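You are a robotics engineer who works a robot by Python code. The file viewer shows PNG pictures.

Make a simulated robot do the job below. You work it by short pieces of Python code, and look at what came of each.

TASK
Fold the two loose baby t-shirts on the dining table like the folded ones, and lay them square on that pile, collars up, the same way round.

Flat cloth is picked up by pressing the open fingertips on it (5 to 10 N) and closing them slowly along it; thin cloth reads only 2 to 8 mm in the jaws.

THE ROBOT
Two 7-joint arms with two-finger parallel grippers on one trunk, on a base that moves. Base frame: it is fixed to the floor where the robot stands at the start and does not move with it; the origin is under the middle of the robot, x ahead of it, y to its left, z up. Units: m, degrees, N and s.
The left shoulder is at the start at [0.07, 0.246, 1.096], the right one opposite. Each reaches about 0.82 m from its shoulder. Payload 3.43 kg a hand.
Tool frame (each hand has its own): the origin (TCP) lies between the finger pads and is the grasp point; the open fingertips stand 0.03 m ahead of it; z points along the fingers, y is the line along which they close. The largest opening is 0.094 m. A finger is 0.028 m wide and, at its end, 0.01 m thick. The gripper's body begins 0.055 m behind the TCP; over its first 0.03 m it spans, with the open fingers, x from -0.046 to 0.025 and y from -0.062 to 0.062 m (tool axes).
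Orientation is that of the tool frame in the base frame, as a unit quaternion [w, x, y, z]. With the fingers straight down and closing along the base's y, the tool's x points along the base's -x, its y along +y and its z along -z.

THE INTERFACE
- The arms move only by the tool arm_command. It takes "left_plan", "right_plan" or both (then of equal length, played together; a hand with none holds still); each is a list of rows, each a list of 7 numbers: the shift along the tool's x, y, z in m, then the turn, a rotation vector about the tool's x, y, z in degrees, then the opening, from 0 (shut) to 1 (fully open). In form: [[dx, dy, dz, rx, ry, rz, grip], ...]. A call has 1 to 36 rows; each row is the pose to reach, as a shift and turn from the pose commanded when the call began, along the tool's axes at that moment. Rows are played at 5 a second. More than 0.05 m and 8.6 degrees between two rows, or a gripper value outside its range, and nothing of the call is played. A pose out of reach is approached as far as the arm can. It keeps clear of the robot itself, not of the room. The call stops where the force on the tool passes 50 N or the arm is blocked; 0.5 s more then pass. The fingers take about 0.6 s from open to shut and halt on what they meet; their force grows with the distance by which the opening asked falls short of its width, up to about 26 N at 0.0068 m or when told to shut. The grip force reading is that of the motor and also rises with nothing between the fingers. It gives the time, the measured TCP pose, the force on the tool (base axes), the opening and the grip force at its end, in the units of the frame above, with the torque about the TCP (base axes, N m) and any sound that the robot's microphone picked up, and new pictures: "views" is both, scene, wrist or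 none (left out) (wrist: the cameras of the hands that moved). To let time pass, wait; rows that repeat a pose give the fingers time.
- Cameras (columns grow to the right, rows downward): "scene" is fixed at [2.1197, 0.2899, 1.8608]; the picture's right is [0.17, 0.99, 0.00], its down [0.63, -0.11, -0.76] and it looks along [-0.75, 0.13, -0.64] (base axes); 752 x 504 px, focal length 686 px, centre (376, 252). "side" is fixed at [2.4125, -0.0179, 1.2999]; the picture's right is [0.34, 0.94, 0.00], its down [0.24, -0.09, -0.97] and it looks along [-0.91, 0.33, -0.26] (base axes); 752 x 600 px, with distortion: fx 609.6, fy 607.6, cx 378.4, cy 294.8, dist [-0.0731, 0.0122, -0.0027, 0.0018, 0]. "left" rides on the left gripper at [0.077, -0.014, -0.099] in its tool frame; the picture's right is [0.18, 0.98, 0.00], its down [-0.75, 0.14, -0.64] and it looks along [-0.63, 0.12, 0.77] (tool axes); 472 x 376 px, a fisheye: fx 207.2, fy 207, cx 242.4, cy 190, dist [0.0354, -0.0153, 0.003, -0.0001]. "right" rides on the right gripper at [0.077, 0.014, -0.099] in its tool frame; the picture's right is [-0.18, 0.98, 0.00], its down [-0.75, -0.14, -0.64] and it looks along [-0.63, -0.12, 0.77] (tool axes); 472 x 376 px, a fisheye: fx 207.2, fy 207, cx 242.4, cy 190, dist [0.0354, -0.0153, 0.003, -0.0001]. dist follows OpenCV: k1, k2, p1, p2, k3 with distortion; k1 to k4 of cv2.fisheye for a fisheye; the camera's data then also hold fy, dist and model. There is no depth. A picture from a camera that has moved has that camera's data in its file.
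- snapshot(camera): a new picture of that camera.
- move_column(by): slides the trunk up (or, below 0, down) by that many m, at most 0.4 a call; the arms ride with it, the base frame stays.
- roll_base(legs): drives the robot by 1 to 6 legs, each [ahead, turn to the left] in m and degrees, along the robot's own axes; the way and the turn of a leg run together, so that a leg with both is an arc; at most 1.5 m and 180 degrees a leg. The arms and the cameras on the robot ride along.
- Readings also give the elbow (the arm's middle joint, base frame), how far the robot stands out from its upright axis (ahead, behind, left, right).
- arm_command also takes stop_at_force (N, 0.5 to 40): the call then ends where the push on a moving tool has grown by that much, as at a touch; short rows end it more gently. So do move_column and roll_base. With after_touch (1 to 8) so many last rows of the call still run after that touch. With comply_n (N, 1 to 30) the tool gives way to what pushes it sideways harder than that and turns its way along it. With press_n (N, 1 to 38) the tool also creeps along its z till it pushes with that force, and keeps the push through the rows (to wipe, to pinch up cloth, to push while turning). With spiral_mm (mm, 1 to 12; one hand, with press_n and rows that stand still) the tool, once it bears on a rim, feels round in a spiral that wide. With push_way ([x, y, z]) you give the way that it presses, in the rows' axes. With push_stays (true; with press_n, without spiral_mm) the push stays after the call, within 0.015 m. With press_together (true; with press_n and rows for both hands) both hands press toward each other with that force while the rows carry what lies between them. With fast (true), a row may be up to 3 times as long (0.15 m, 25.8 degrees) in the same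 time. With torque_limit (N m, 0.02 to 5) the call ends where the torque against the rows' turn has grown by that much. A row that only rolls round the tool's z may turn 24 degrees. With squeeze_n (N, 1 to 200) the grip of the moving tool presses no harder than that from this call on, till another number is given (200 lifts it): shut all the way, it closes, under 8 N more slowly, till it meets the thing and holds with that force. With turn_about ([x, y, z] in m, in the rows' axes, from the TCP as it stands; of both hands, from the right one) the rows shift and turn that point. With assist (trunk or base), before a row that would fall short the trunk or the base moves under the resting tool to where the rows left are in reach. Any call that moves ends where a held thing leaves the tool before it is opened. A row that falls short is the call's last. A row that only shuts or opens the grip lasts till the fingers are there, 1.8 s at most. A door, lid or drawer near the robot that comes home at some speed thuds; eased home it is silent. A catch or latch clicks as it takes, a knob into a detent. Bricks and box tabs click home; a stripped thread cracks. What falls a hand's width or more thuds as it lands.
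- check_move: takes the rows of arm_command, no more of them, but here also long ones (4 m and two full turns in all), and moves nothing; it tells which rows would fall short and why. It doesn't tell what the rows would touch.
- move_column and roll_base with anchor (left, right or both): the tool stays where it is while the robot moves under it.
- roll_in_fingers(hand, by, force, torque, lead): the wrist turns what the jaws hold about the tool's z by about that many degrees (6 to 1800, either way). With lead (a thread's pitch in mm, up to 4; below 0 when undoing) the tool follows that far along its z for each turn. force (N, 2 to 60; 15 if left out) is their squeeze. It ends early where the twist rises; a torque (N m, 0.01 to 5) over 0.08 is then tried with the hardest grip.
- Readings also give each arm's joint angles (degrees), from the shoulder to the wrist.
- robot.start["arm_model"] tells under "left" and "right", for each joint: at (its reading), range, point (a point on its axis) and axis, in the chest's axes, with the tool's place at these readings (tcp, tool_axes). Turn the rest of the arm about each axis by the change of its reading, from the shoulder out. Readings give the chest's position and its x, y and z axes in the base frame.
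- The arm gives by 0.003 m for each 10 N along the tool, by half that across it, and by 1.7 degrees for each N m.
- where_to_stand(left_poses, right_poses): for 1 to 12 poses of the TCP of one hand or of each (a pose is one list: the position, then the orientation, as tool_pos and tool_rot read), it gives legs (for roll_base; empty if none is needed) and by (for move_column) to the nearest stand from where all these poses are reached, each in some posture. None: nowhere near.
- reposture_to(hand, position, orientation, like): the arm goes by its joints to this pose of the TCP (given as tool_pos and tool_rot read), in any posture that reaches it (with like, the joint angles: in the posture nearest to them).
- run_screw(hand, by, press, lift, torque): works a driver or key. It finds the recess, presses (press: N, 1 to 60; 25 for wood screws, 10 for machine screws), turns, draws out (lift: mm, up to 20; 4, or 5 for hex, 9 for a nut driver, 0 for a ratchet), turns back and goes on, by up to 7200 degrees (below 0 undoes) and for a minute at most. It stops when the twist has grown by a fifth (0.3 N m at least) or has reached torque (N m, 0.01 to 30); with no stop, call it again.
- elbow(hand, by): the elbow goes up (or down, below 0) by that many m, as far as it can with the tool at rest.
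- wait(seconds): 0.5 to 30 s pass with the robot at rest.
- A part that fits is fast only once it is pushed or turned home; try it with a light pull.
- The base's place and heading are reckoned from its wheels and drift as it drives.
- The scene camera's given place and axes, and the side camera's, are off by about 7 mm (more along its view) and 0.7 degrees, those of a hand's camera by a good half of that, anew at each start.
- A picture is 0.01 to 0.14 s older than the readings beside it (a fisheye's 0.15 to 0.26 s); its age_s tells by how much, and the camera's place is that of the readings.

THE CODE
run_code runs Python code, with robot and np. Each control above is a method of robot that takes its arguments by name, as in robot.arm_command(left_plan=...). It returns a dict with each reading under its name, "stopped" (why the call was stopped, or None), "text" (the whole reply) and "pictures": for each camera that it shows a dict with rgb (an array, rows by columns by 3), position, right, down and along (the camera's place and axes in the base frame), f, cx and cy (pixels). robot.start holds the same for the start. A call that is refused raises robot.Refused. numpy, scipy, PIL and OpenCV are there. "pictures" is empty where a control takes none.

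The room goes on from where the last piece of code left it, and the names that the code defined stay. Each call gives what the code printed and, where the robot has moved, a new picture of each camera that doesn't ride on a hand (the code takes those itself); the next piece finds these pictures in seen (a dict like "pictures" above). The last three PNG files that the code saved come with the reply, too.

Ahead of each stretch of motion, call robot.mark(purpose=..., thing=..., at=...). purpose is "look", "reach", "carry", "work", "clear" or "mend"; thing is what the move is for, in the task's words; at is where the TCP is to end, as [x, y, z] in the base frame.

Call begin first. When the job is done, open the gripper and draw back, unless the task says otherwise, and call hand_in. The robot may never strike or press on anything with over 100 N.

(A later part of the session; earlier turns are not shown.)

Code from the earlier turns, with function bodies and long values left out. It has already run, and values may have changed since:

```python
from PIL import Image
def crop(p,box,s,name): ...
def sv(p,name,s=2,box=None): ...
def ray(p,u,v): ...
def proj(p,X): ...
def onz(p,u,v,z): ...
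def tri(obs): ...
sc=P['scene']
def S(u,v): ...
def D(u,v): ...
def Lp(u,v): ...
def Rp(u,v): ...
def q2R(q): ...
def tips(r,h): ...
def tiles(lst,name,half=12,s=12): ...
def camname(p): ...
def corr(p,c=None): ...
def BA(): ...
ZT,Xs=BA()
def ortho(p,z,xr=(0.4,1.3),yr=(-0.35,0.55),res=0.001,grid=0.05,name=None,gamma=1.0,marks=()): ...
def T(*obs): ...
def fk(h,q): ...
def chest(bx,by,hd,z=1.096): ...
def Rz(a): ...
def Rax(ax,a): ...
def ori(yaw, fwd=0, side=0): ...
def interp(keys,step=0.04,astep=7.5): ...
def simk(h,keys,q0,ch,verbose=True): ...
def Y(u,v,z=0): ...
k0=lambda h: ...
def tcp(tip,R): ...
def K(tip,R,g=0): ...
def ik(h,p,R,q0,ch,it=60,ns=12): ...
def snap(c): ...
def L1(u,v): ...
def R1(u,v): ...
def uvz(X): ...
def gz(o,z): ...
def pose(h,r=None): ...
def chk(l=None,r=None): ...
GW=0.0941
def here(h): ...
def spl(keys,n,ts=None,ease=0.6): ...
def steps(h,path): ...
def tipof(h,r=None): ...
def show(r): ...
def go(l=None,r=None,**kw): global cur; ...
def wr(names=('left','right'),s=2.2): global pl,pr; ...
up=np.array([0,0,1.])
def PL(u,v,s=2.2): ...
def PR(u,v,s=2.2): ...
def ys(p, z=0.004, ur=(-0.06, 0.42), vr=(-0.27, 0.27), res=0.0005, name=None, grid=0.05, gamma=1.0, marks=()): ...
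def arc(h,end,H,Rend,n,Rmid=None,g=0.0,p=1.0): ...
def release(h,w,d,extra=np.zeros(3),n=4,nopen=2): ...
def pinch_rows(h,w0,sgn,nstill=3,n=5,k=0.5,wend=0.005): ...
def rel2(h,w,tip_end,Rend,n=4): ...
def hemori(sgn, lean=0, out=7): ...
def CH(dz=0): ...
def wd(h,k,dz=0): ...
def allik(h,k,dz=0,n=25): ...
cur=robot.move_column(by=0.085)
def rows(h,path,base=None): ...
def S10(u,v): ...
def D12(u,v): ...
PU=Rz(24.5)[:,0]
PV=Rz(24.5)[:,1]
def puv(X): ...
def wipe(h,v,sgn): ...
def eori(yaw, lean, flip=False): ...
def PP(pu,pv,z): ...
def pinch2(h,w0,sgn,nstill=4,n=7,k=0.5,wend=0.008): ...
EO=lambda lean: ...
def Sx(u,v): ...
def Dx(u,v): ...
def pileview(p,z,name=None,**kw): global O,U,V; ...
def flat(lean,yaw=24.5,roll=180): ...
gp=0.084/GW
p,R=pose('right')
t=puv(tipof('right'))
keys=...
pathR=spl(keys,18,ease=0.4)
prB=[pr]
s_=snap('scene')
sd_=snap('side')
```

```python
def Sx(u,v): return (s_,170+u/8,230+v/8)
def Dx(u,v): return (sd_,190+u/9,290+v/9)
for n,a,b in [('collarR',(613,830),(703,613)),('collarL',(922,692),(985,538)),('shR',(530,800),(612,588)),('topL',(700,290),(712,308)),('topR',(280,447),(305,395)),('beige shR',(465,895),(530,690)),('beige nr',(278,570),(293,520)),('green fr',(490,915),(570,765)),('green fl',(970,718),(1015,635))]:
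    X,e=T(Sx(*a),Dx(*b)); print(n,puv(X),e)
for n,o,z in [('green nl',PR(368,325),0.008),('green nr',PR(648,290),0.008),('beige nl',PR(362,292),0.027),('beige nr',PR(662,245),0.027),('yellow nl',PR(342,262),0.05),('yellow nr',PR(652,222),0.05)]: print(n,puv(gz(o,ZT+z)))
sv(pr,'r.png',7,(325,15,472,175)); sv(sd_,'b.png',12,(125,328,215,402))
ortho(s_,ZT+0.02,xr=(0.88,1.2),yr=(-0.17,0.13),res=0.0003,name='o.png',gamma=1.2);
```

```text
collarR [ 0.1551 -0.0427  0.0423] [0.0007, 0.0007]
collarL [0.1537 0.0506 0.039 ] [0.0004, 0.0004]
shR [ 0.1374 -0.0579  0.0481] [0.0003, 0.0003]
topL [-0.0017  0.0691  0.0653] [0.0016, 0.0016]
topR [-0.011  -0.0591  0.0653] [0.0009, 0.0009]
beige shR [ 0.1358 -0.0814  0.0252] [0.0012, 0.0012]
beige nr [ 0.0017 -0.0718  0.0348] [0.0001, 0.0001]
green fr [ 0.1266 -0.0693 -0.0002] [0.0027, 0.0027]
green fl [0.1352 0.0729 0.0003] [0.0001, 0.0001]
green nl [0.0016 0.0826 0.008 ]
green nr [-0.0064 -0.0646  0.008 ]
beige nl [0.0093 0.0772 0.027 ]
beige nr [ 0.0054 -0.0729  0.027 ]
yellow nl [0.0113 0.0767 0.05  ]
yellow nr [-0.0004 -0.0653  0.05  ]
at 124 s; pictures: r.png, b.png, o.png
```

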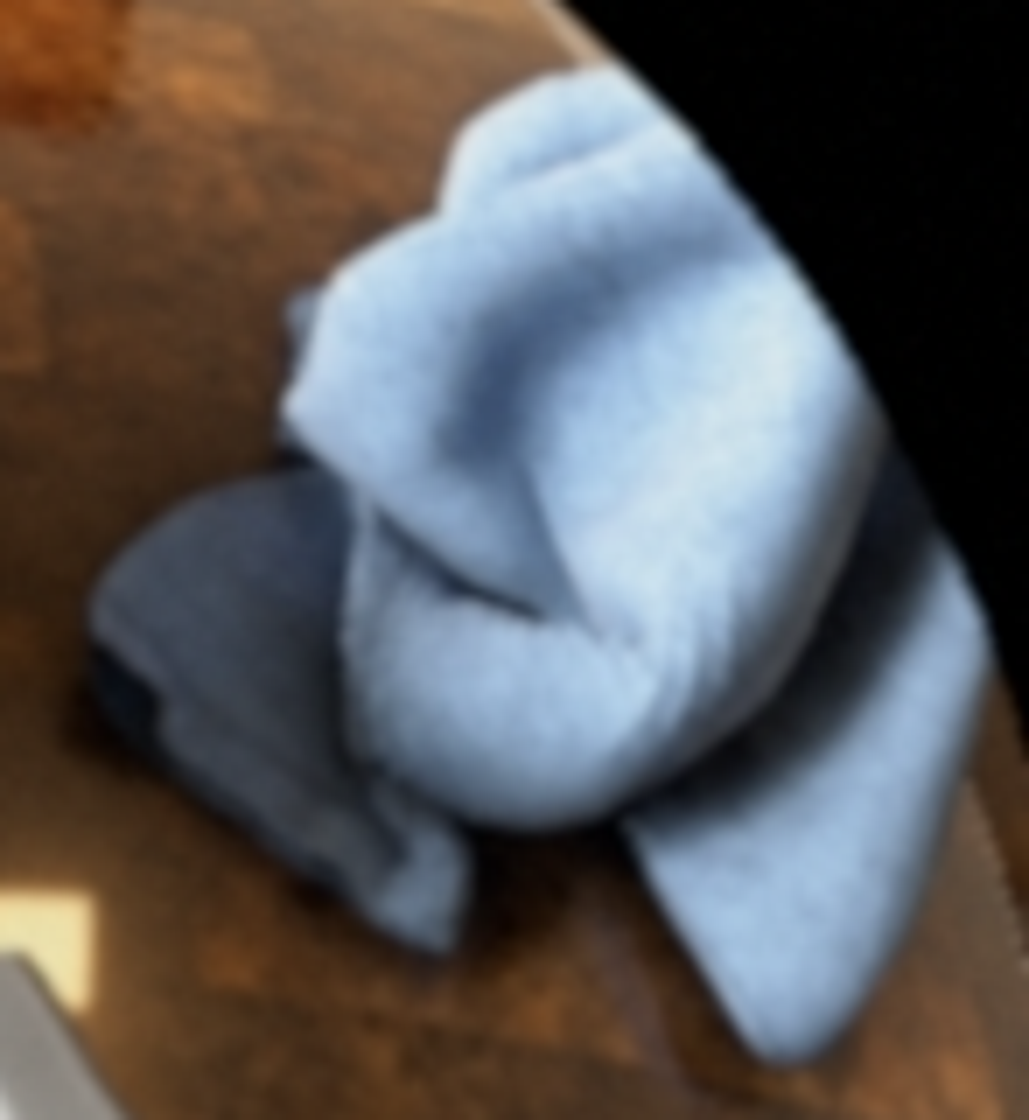

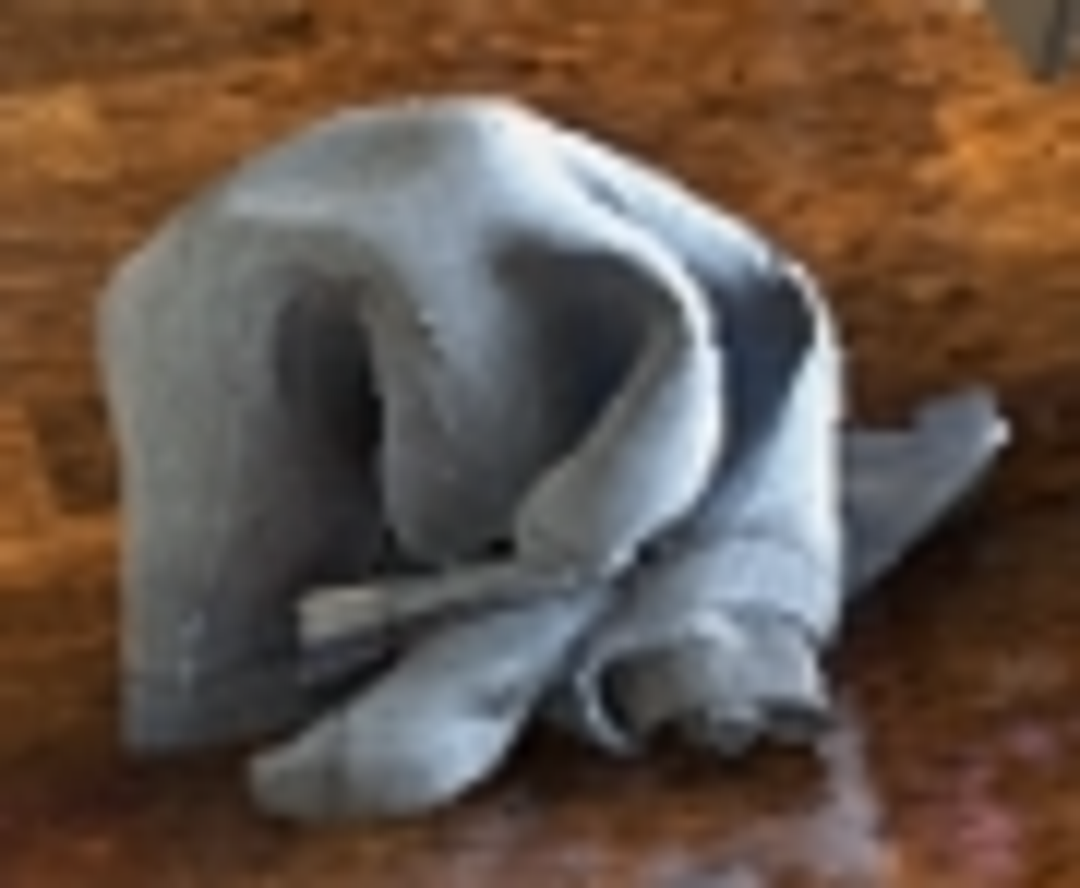

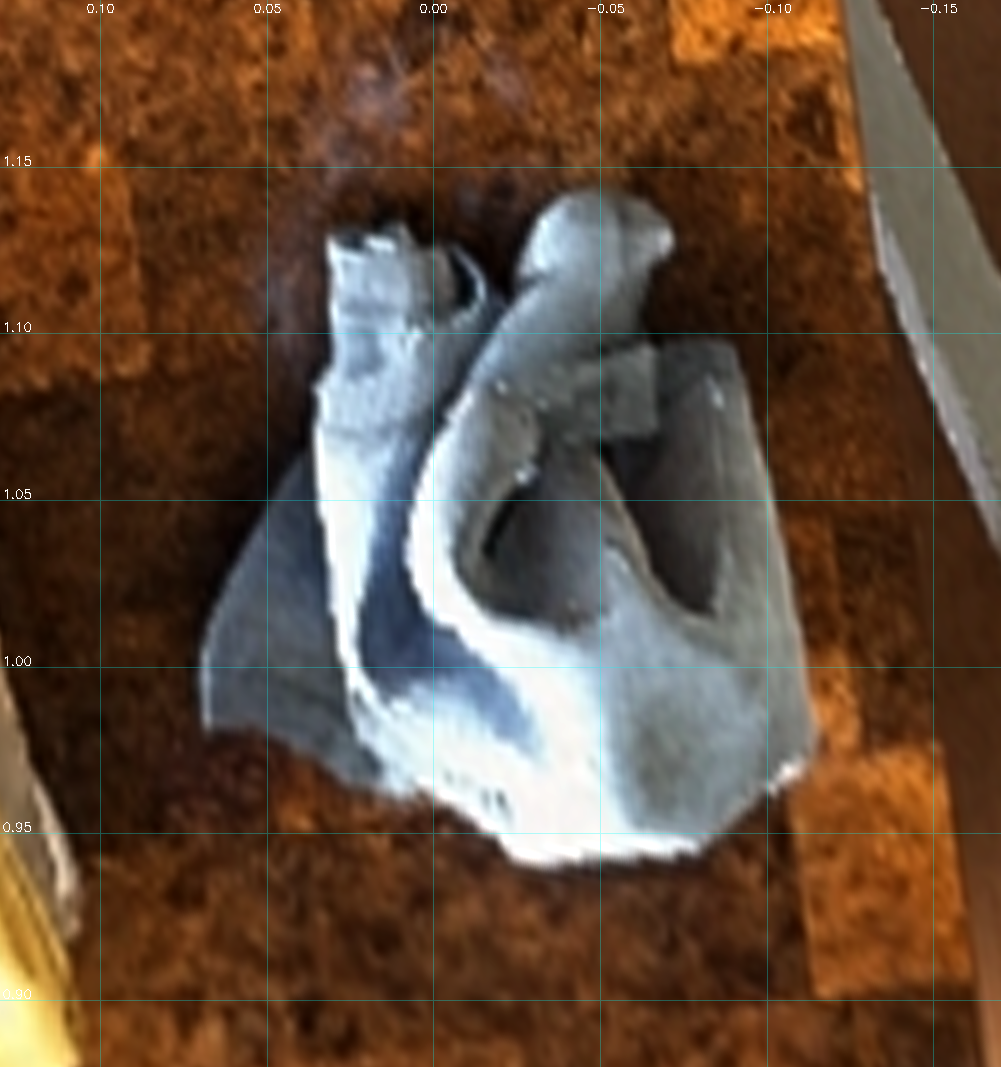

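```python
def Rb(u,v): return (pr,325+u/7,15+v/7)
for n,obs in [('cuff corner',[Rb(92,620),(sc,188.2,318),(sd_,125+1005/12,328+428/12)]),('cuff other',[Rb(440,950),(sc,163.5,315)])]:
    X,e=T(*obs); print(n,X.round(4),e)
for o in (Rb(440,950),Rb(250,820),Rb(790,1060),Rb(230,480)): print(gz(o,ZT+0.006).round(3))
print(T(Rb(285,410),(sc,166.5,321))[0].round(3))
RB=flat(24,yaw=20); pB=np.array([0.992,0.053,ZT])
keys=[K([0.93,0.07,0.87],flat(40,yaw=22),0.42),K(pB+0.04*up,RB,0.42),K(pB+0.006*up,RB,0.42),K([0.93,0.04,0.90],flat(35,yaw=20)),K([0.82,0.03,1.06],flat(60,yaw=35)),K([0.75,0.03,1.22],flat(85,yaw=55))]
chk(None,keys); print([wd('right',k) for k in keys]); q=simk('right',[here('right')]+keys,cur['right_joint angles'],CH())
```

```text
cuff corner [0.9867 0.0701 0.776 ] [0.0022, 0.0052, 0.0057]
cuff other [0.9491 0.0086 0.7686] [0.0036, 0.0036]
[0.952 0.003 0.765]
[0.966 0.038 0.765]
[ 0.957 -0.072  0.765]
[1.05  0.044 0.765]
[1.018 0.038 0.81 ]
right hand would fall short: row 6 (row 6: joint 4 at its end (1 is at the shoulder); short by 0.107 m and 21.0 degrees; the last pose is in reach with the trunk moved by -0.1 m; with assist the robot looks for a place from which the rows are in reach)
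[0.468, 0.575, 0.586, 0.459, 0.282, 0.227]
r [0.912 0.063 0.893] err 0.000 [70. 33. 91. 95. 18. 70. 44.] elb [ 0.68 -0.29  1.09] wr [0.8  0.02 1.04]
r [0.981 0.049 0.827] err 0.000 [72. 17. 88. 58. 46. 65. 21.] elb [ 0.69 -0.21  1.09] wr [0.91 0.02 1.  ]
r [0.981 0.049 0.793] err 0.000 [69. 15. 87. 52. 47. 60. 21.] elb [ 0.68 -0.2   1.08] wr [0.91 0.02 0.97]
r [0.914 0.034 0.925] err 0.000 [83. 36. 82. 97. 32. 70. 44.] elb [ 0.68 -0.31  1.15] wr [ 0.81 -0.    1.08]
r [0.799 0.015 1.075] err 0.000 [ 94.  61.  84. 138.  16.  65.  54.] elb [ 0.62 -0.41  1.19] wr [ 0.66 -0.08  1.17]
r [0.733 0.006 1.223] err 0.074 [101.  83.  93. 142.  32.  29.  57.] elb [ 0.52 -0.47  1.2 ] wr [ 0.66 -0.17  1.25]
at 124 s; pictures: scene, side
```

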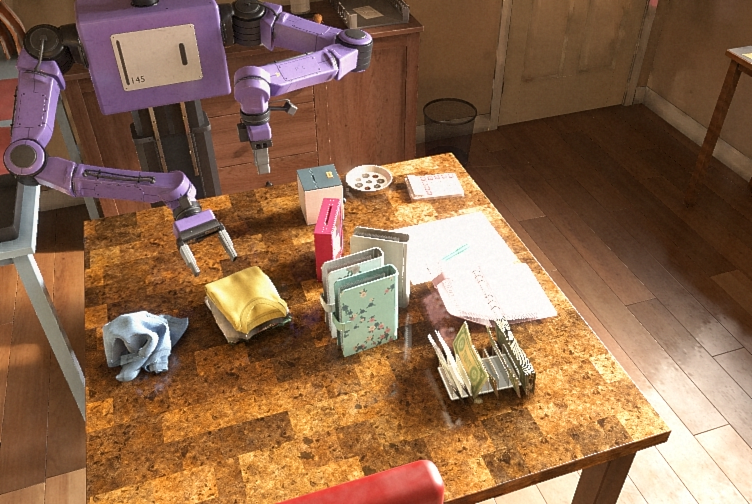

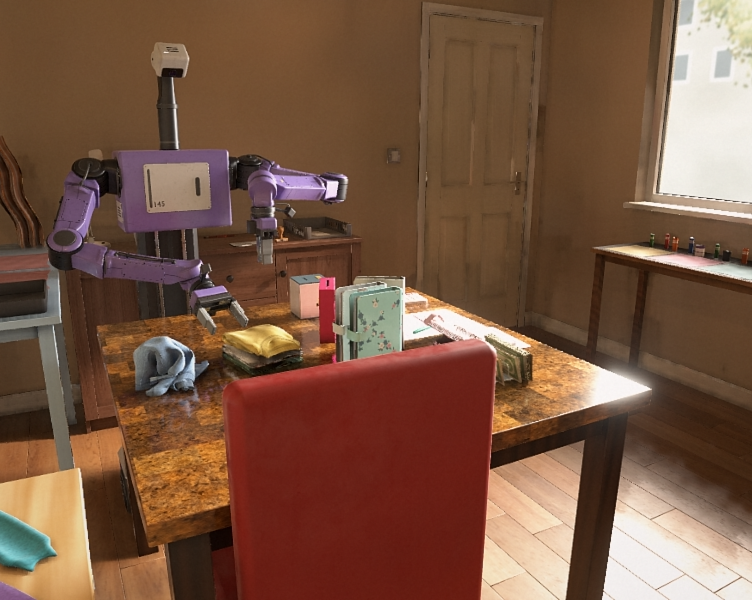

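```python
w0=0.04; g0=w0/GW
RB=flat(24,yaw=16); pB=np.array([0.997,0.055,ZT])
pathR=spl([here('right'),K([0.92,0.07,0.87],flat(40,yaw=20),g0),K(pB+0.04*up-0.012*Rz(16)[:,0],RB,g0)],12)
print(steps('right',pathR))
if 'every row' in chk(None,pathR):
    robot.mark(purpose='reach',thing='cuff of the blue baby t-shirt',at=list(tcp(pB,RB)))
    go(None,pathR); wr(('right',))
    s_=snap('scene'); sv(s_,'a.png',8,(95,270,235,390))
```

```text
(np.float64(0.022), np.float64(5.0))
every row is in reach
t 126.6 stopped None
  left tip [0.6605 0.2704 0.9402] uvz [0.1711 0.2324 0.1807] F [0.1, -0.1, -0.1] w 0.0294 gf 0.0 q [74, 58, 103, 127, -59, -116, 14] elb [0.456, 0.538, 1.137]
  right tip [0.9853 0.0513 0.7982] uvz [ 0.4632 -0.0288  0.0387] F [0.5, -0.3, 0.6] w 0.0395 gf 0.0 q [66, 18, 99, 61, 33, 72, 23] elb [0.68, -0.219, 1.069]
   ["right joints allow a turn about the tool's z of: [170.0, -210.0]"]
at 127 s; pictures: scene, side, r.png, a.png
```

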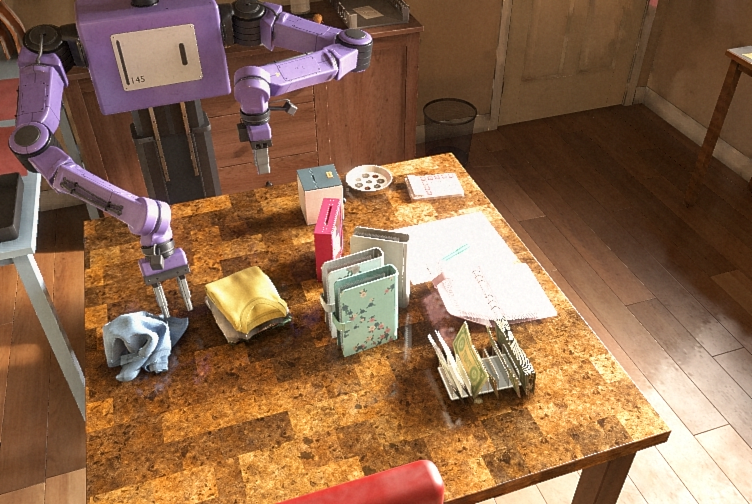

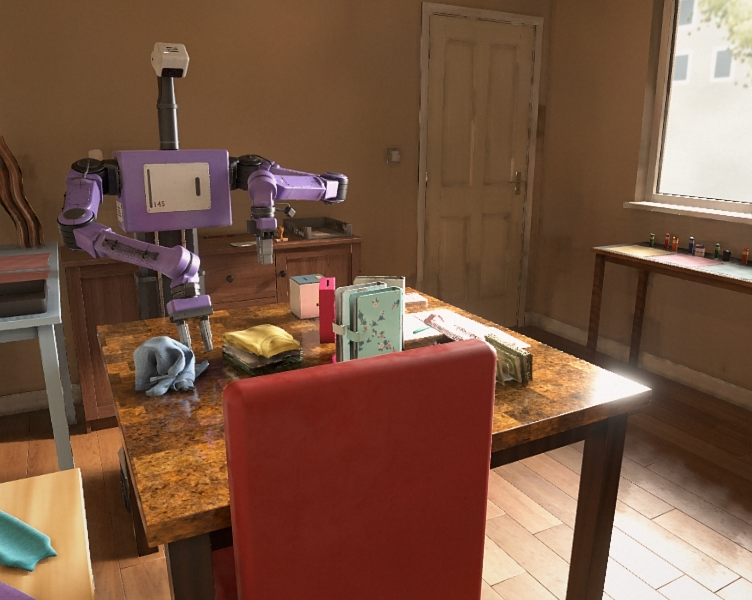

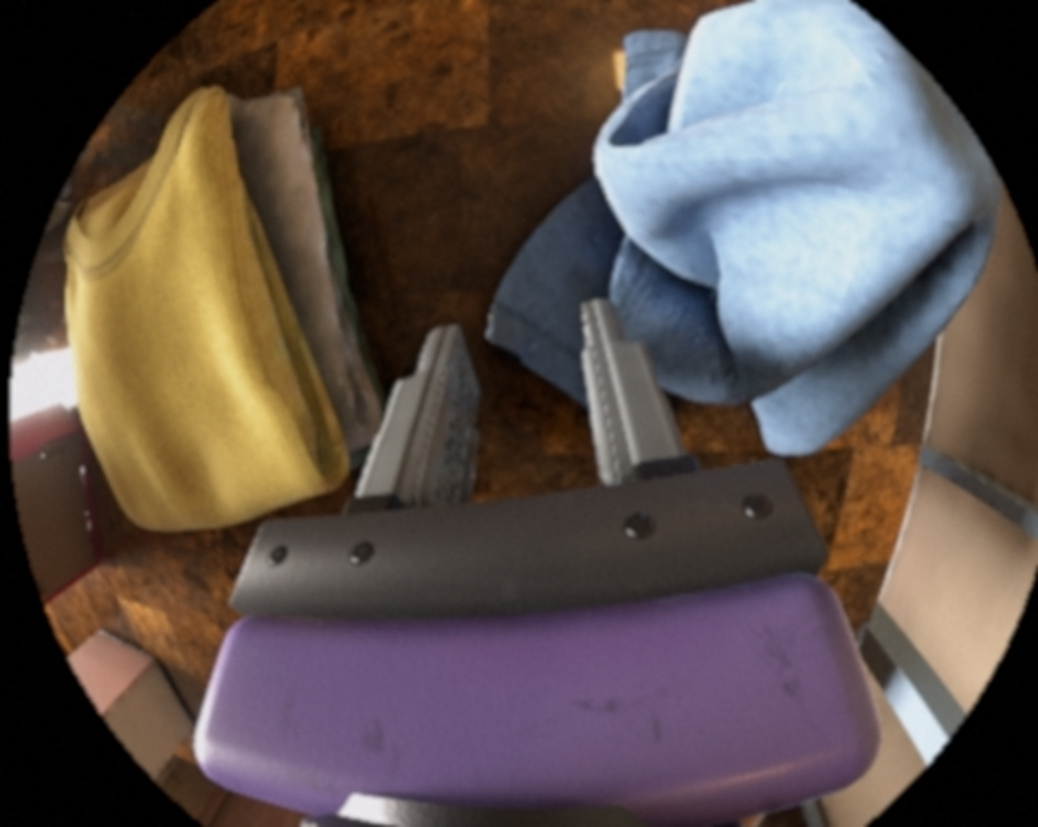

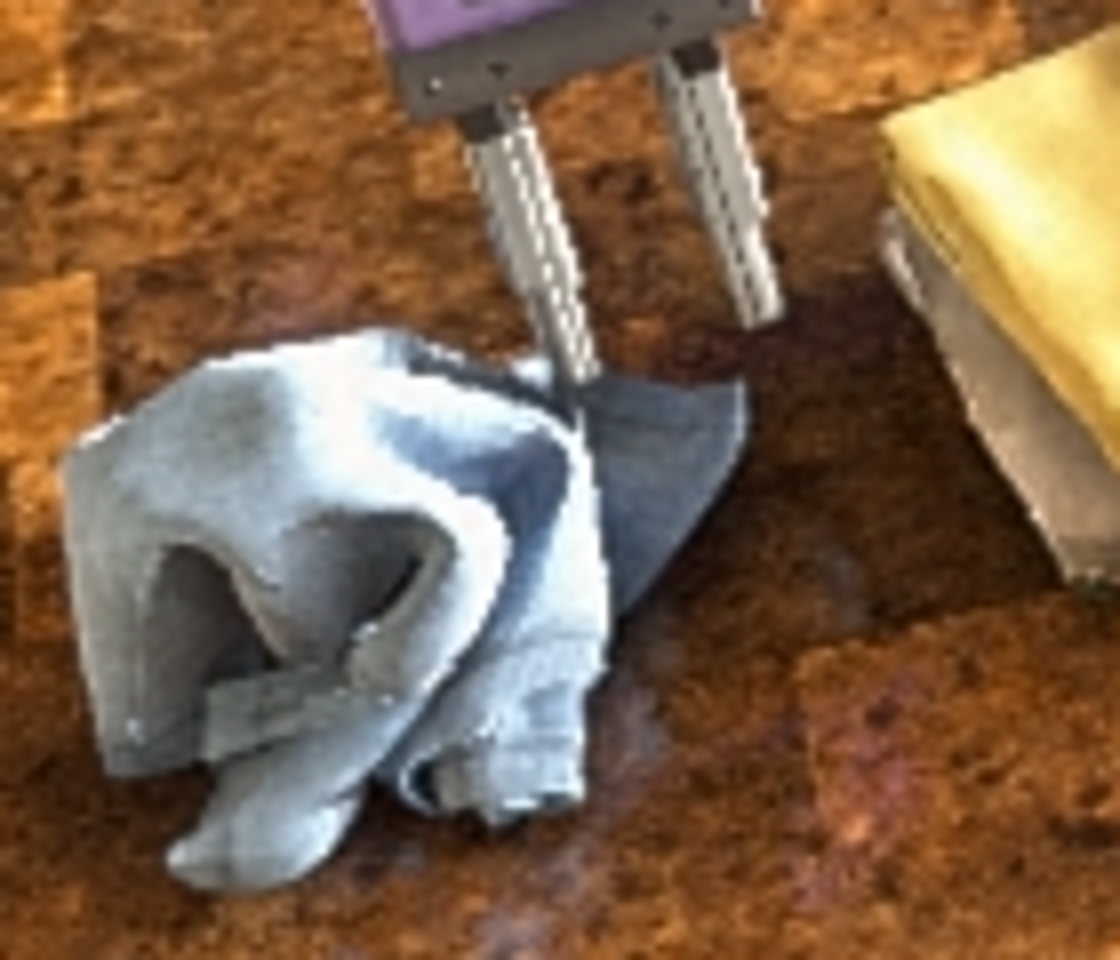

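```python
X,e=T(PR(487,338),(s_,95+742/8,270+380/8)); print(X.round(4),e, gz(PR(500,285),X[2]).round(4), gz(PR(585,405),ZT+0.006).round(4))
Hd=Rz(16)[:,0]; Ld=Rz(16)[:,1]
pB=np.array([X[0],X[1],ZT])+0.014*Hd-0.018*Ld; print(pB)
go(None,spl([here('right'),K(pB+0.012*up,RB,g0)],3))
sR=int(np.sign(pose('right')[1][:,1]@(-Ld)))
go(None,pinch2('right',w0,sR,n=6,k=0.3,wend=0.005),press_n=6); wr(('right',))
```

```text
[0.9866 0.0696 0.7847] [0.0002, 0.0002] [1.0067 0.0665 0.7847] [0.9611 0.0288 0.7655]
[1.00504064 0.05612948 0.75949826]
t 127.7 stopped None
  left tip [0.6606 0.2707 0.9401] uvz [0.1713 0.2326 0.1806] F [0.2, -0.2, -0.1] w 0.0294 gf 0.1 q [74, 58, 103, 127, -59, -116, 14] elb [0.456, 0.538, 1.138]
  right tip [1.0049 0.0564 0.7715] uvz [ 0.4832 -0.0265  0.012 ] F [0.3, -0.2, 0.7] w 0.0395 gf 0.1 q [65, 11, 100, 47, 36, 66, 18] elb [0.676, -0.183, 1.062]
   ["right joints allow a turn about the tool's z of: [170.0, -200.0]"]
t 135.1 stopped None
  left tip [0.6597 0.2708 0.9405] uvz [0.1704 0.2328 0.181 ] F [0.1, 0.0, -0.2] w 0.0294 gf 0.0 q [74, 58, 103, 127, -59, -116, 14] elb [0.456, 0.538, 1.137]
  right tip [1.0108 0.0483 0.7687] uvz [ 0.488  -0.0353  0.0092] F [1.1, 0.6, 6.4] w 0.0032 gf 9.4 q [64, 11, 100, 45, 38, 64, 17] elb [0.676, -0.183, 1.061]
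   ["right joints allow a turn about the tool's z of: [170.0, -190.0]"]
at 135 s; pictures: scene, side, r.png
```

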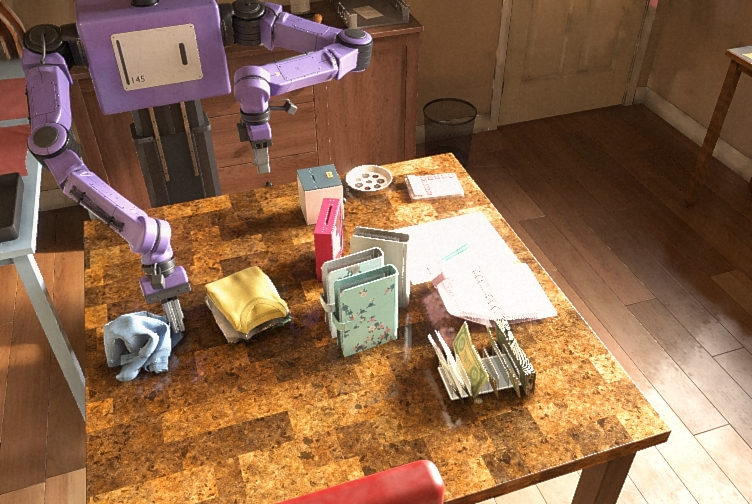

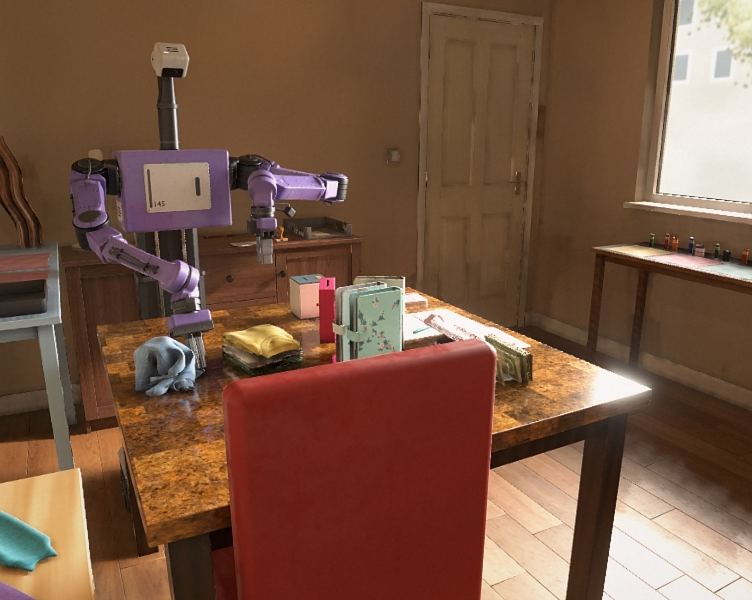

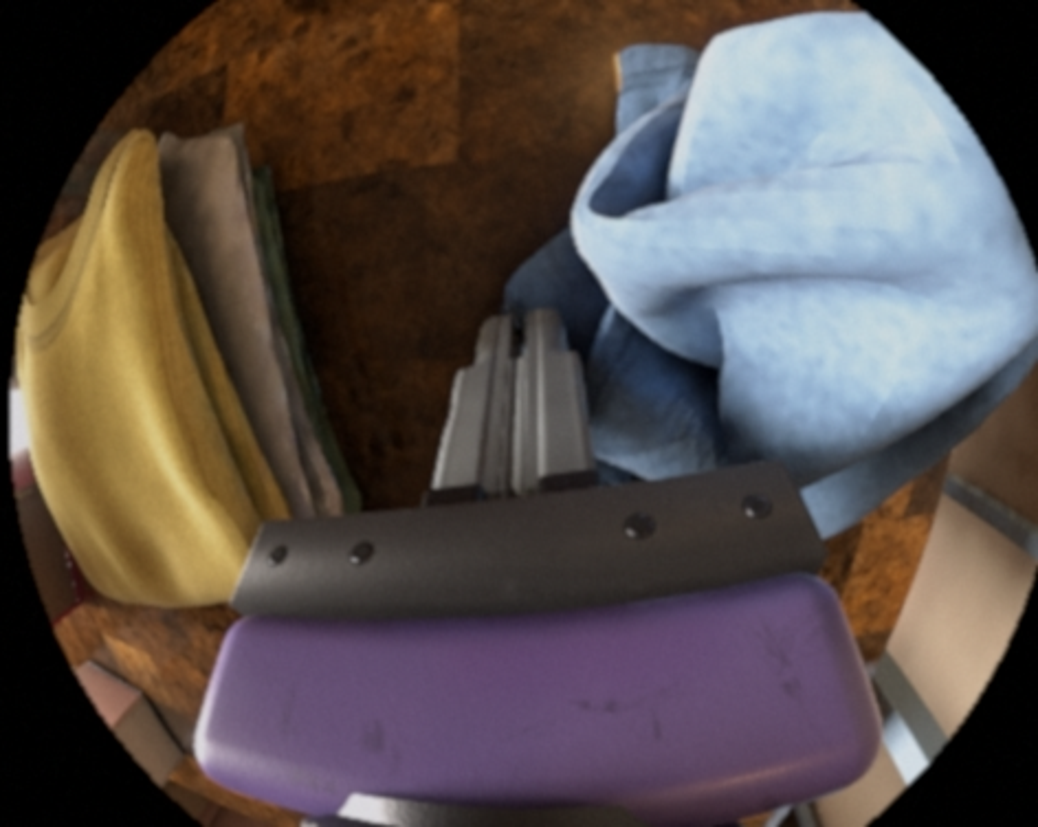

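```python
keys=[here('right'),K([0.97,0.035,0.83],flat(26,yaw=18)),K([0.88,0.02,0.93],flat(35,yaw=35)),K([0.80,0.02,1.07],flat(52,yaw=62)),K([0.76,0.03,1.22],flat(70,yaw=85))]
pathR=spl(keys,28,ease=0.5); print(steps('right',pathR),[wd('right',k) for k in keys])
if 'every row' in chk(None,pathR):
    robot.mark(purpose='carry',thing='blue t-shirt, lifted to shake it out',at=list(pathR[-1][0]))
    go(None,pathR); wr()
    s_=snap('scene'); sd_=snap('side'); sv(sd_,'b.png',5,(110,160,290,370))
```

```text
(np.float64(0.026), np.float64(5.3)) [0.6, 0.535, 0.402, 0.317, 0.351]
every row is in reach
t 141.2 stopped None
  left tip [0.6606 0.2706 0.94  ] uvz [0.1712 0.2325 0.1805] F [0.1, 0.0, 0.2] w 0.0294 gf 0.0 q [73, 58, 103, 127, -59, -116, 14] elb [0.456, 0.538, 1.138]
  right tip [0.7629 0.032  1.2185] uvz [ 0.2402 -0.0178  0.459 ] F [1.0, -1.2, -1.0] w 0.0032 gf 9.8 q [76, 69, 125, 123, 111, 54, -41] elb [0.583, -0.439, 1.17]
   ["right joints allow a turn about the tool's z of: [220.0, -130.0]"]
at 143 s; pictures: scene, side, l.png, r.png, b.png
```

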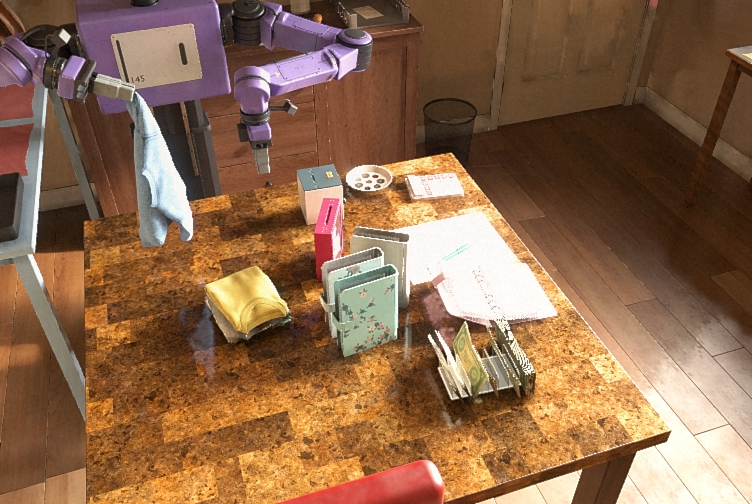

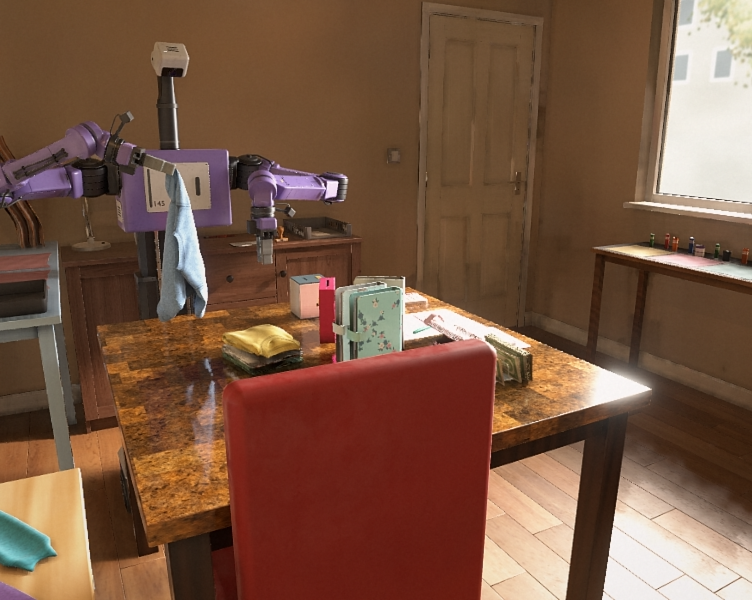

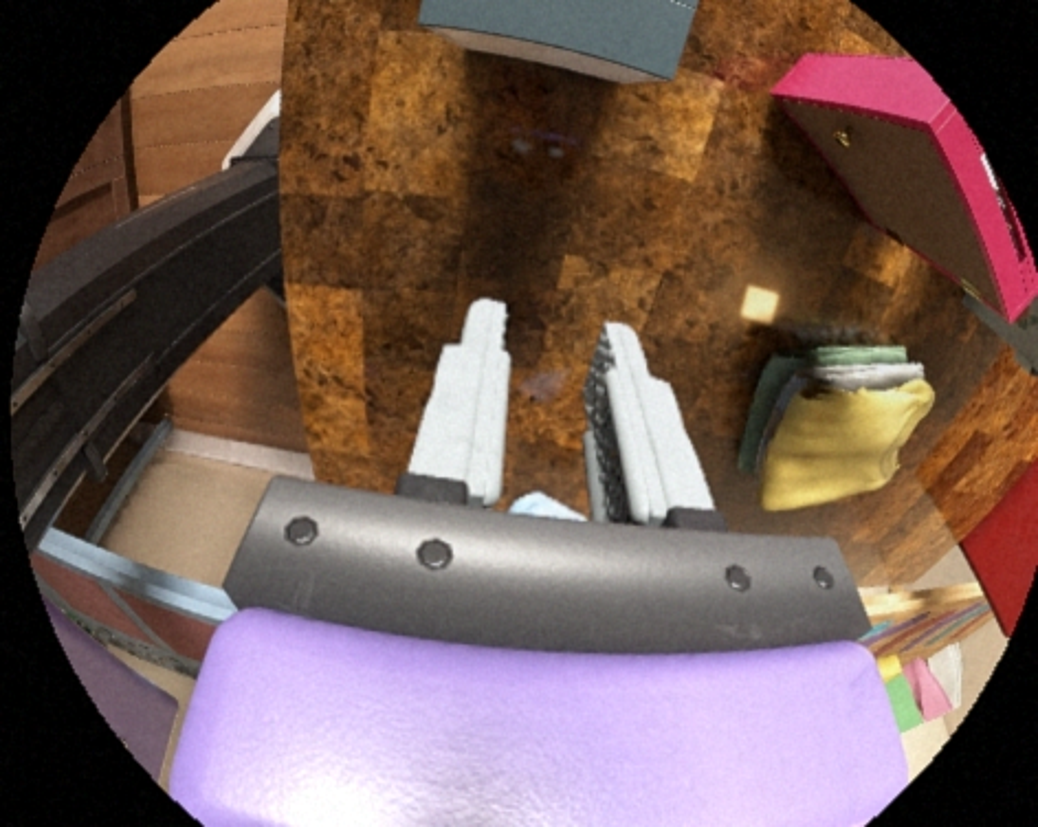

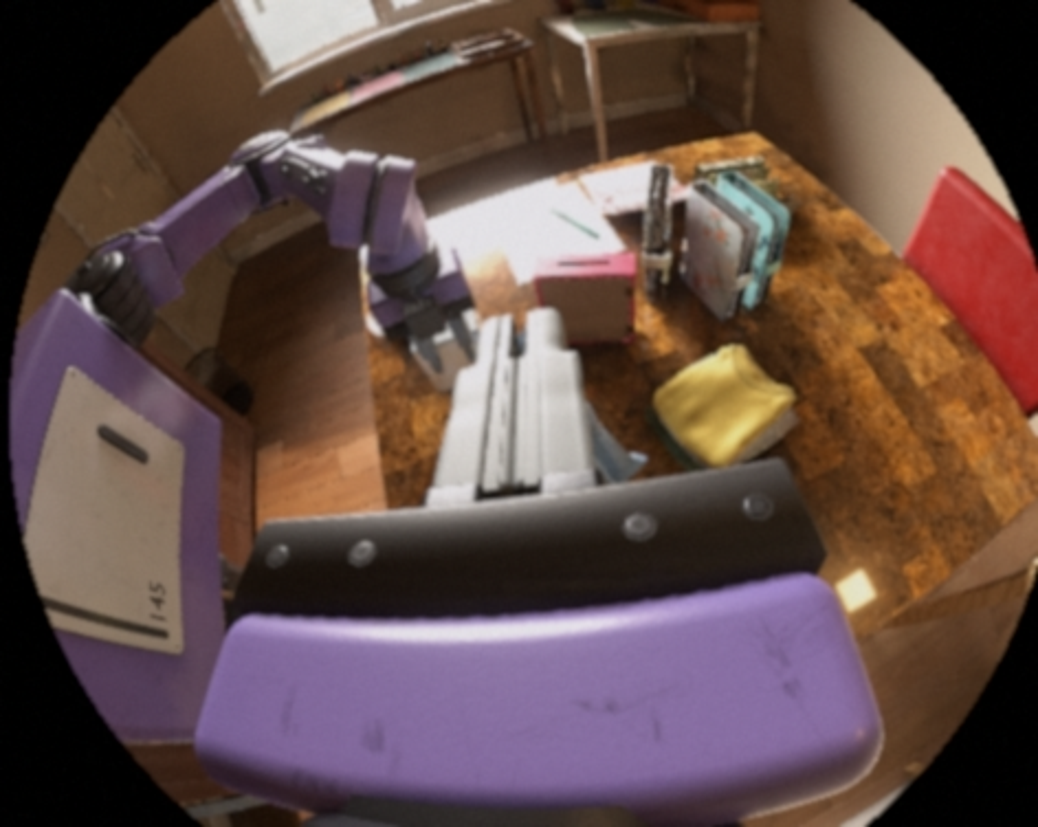

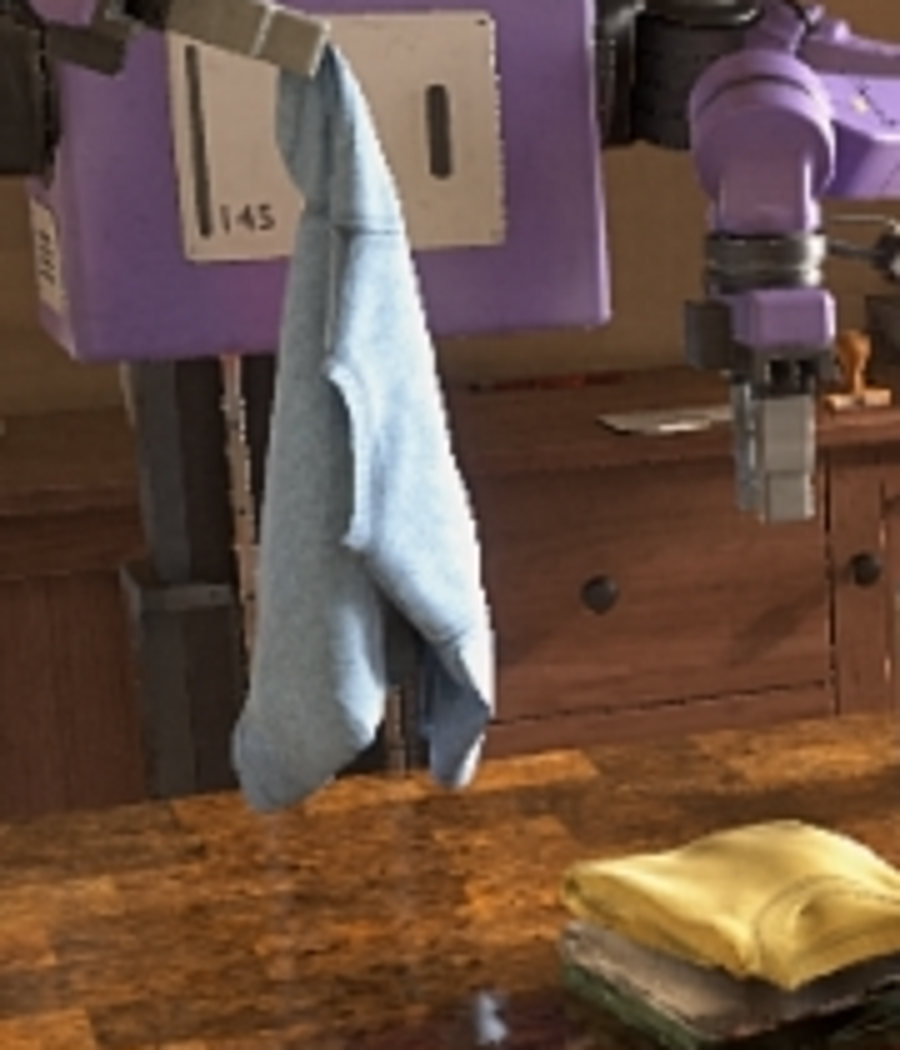

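```python
def avg(c,n=6):
    ps=[snap(c) for i in range(n)]; p=dict(ps[-1]); p['rgb']=np.mean([q['rgb'] for q in ps],0).astype(np.uint8); return p
def svg(p,name,s,box,gamma=1.0):
    im=Image.fromarray(p['rgb']).crop(box); im=im.resize((int(im.width*s),int(im.height*s)),Image.LANCZOS)
    a=np.array(im)/255.; Image.fromarray((255*a**gamma).astype(np.uint8)).save(name)
s_=avg('scene'); sd_=avg('side')
svg(s_,'a.png',8,(110,80,210,255),1.5); svg(sd_,'b.png',8,(140,155,225,330),1.1)
```

```text
at 148 s; pictures: a.png, b.png
```

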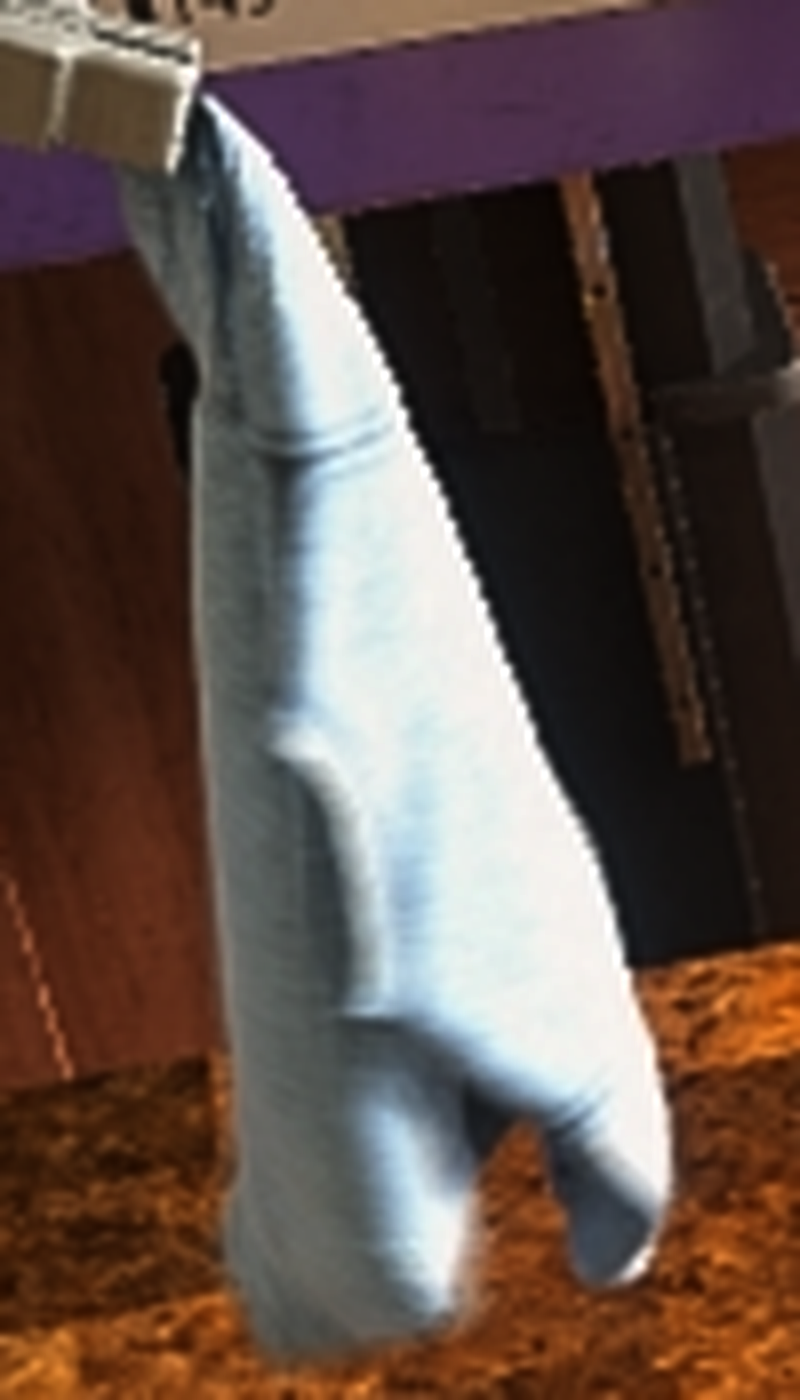

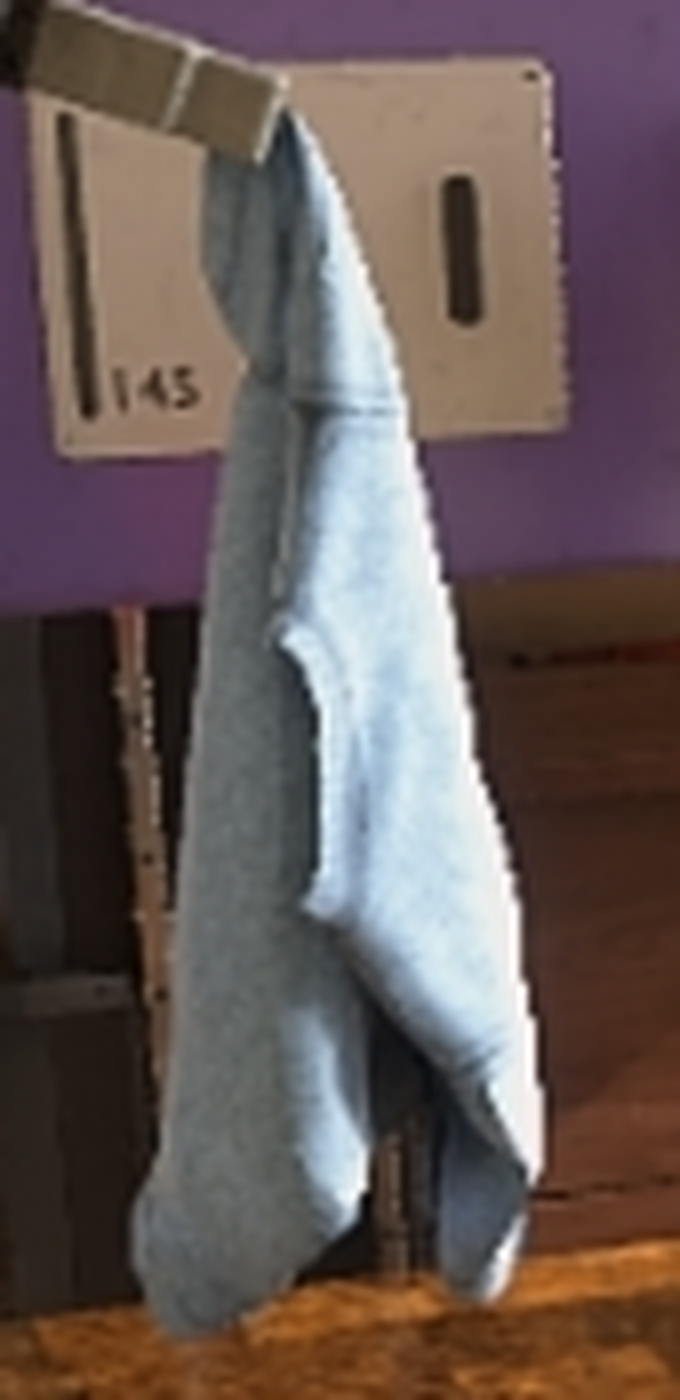

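```python
def Sx(u,v): return (s_,110+u/8,80+v/8)
def Dx(u,v): return (sd_,140+u/8,155+v/8)
for n,a,b in [('collar top',(272,745),(275,635)),('collar bot',(345,1013),(305,905)),('cuffB',(605,1288),(485,1303)),('lobe bottom',(290,1365),(190,1340)),('lobe right',(455,1300),(360,1210)),('lobe left',(225,1240),(132,1230))]:
    X,e=T(Sx(*a),Dx(*b)); print(n,X.round(3),e)
gL=0.06/GW
keys=[here('left'),K([0.68,0.21,0.955],flat(68,yaw=-68),gL)]
pathL=spl(keys,14,ease=0.5); print(steps('left',pathL),wd('left',keys[-1]))
if 'every row' in chk(pathL,None):
    robot.mark(purpose='reach',thing='hem corner of the hanging blue t-shirt',at=[0.72,0.08,0.96])
    go(pathL,None); wr(('left',),2.6)
```

```text
collar top [0.811 0.021 1.06 ] [0.0017, 0.0017]
collar bot [0.815 0.023 0.974] [0.0011, 0.0011]
cuffB [0.758 0.069 0.821] [0.0031, 0.0031]
lobe bottom [ 0.776 -0.026  0.822] [0.0004, 0.0004]
lobe right [0.818 0.033 0.872] [0.0014, 0.0014]
lobe left [ 0.753 -0.04   0.854] [0.0007, 0.0007]
(np.float64(0.004), np.float64(17.8)) 0.335
left hand would fall short: row 6, 7, 8, 9, 10, 11, 12, 13, 14 (row 6: joint 4 at its end (1 is at the shoulder); short by 0.003 m and 14.0 degrees; another posture of the arm reaches the last pose; with assist the robot looks for a place from which the rows are in reach)
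at 148 s; pictures: scene, side
```

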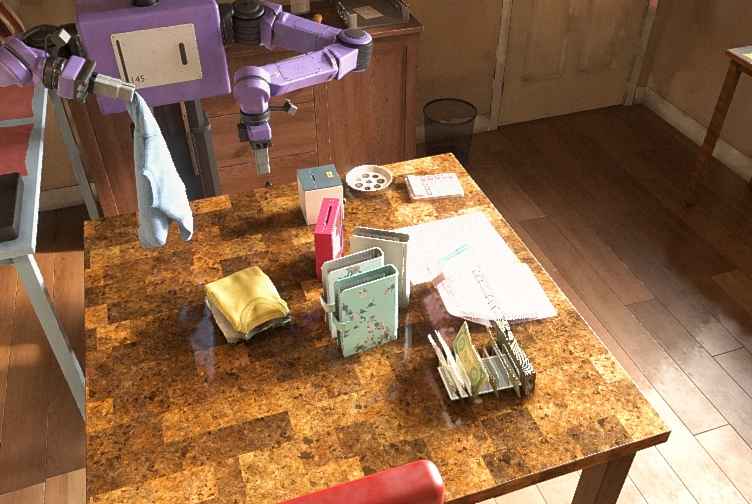

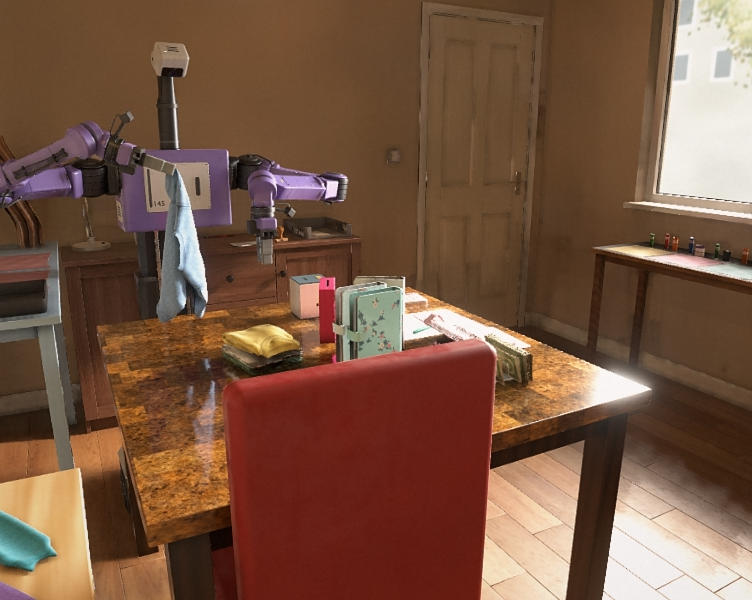

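```python
best=None
for sg in (1,-1):
    keys=[here('left'),K([0.68,0.25,0.95],flat(25,yaw=-80,roll=sg*60),0.5),K([0.69,0.23,0.955],flat(48,yaw=-75,roll=sg*120),gL),K([0.69,0.21,0.96],flat(68,yaw=-70,roll=sg*180),gL)]
    pathL=spl(keys,20,ease=0.5); print(sg,steps('left',pathL)); ok='every row' in chk(pathL,None)
    q=simk('left',keys,cur['left_joint angles'],CH())
    if ok and best is None: best=pathL
```

```text
1 (np.float64(0.003), np.float64(13.7))
left hand would fall short: row 15, 16, 17, 18, 19, 20 (row 15: joint 3, 7 at its end (1 is at the shoulder); short by 0.002 m and 11.0 degrees; another posture of the arm reaches the last pose; with assist the robot looks for a place from which the rows are in reach)
l [0.678 0.262 0.977] err 0.000 [ 86.  69.  89. 125. -57. -78. -76.] elb [0.41 0.56 1.17] wr [0.66 0.34 1.15]
l [0.684 0.252 0.975] err 0.000 [  70.   76.   97.  124.  -49.  -55. -160.] elb [0.37 0.57 1.15] wr [0.65 0.39 1.1 ]
l [0.68  0.236 0.971] err 0.243 [   2.   70.  145.  131.  -60.  -50. -170.] elb [0.31 0.55 1.07] wr [0.57 0.35 1.  ]
-1 (np.float64(0.003), np.float64(14.9))
every row is in reach
l [0.678 0.262 0.977] err 0.000 [ 91.  69.  83. 125. -57. -76.  43.] elb [0.41 0.56 1.18] wr [0.66 0.34 1.15]
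l [0.684 0.252 0.975] err 0.000 [ 91.  76.  75. 124. -45. -51.  76.] elb [0.37 0.57 1.18] wr [0.65 0.39 1.1 ]
l [0.68  0.236 0.971] err 0.000 [ 84.  79.  71. 124. -16. -35.  97.] elb [0.36 0.57 1.16] wr [0.62 0.4  1.04]
at 148 s; pictures: scene, side
```

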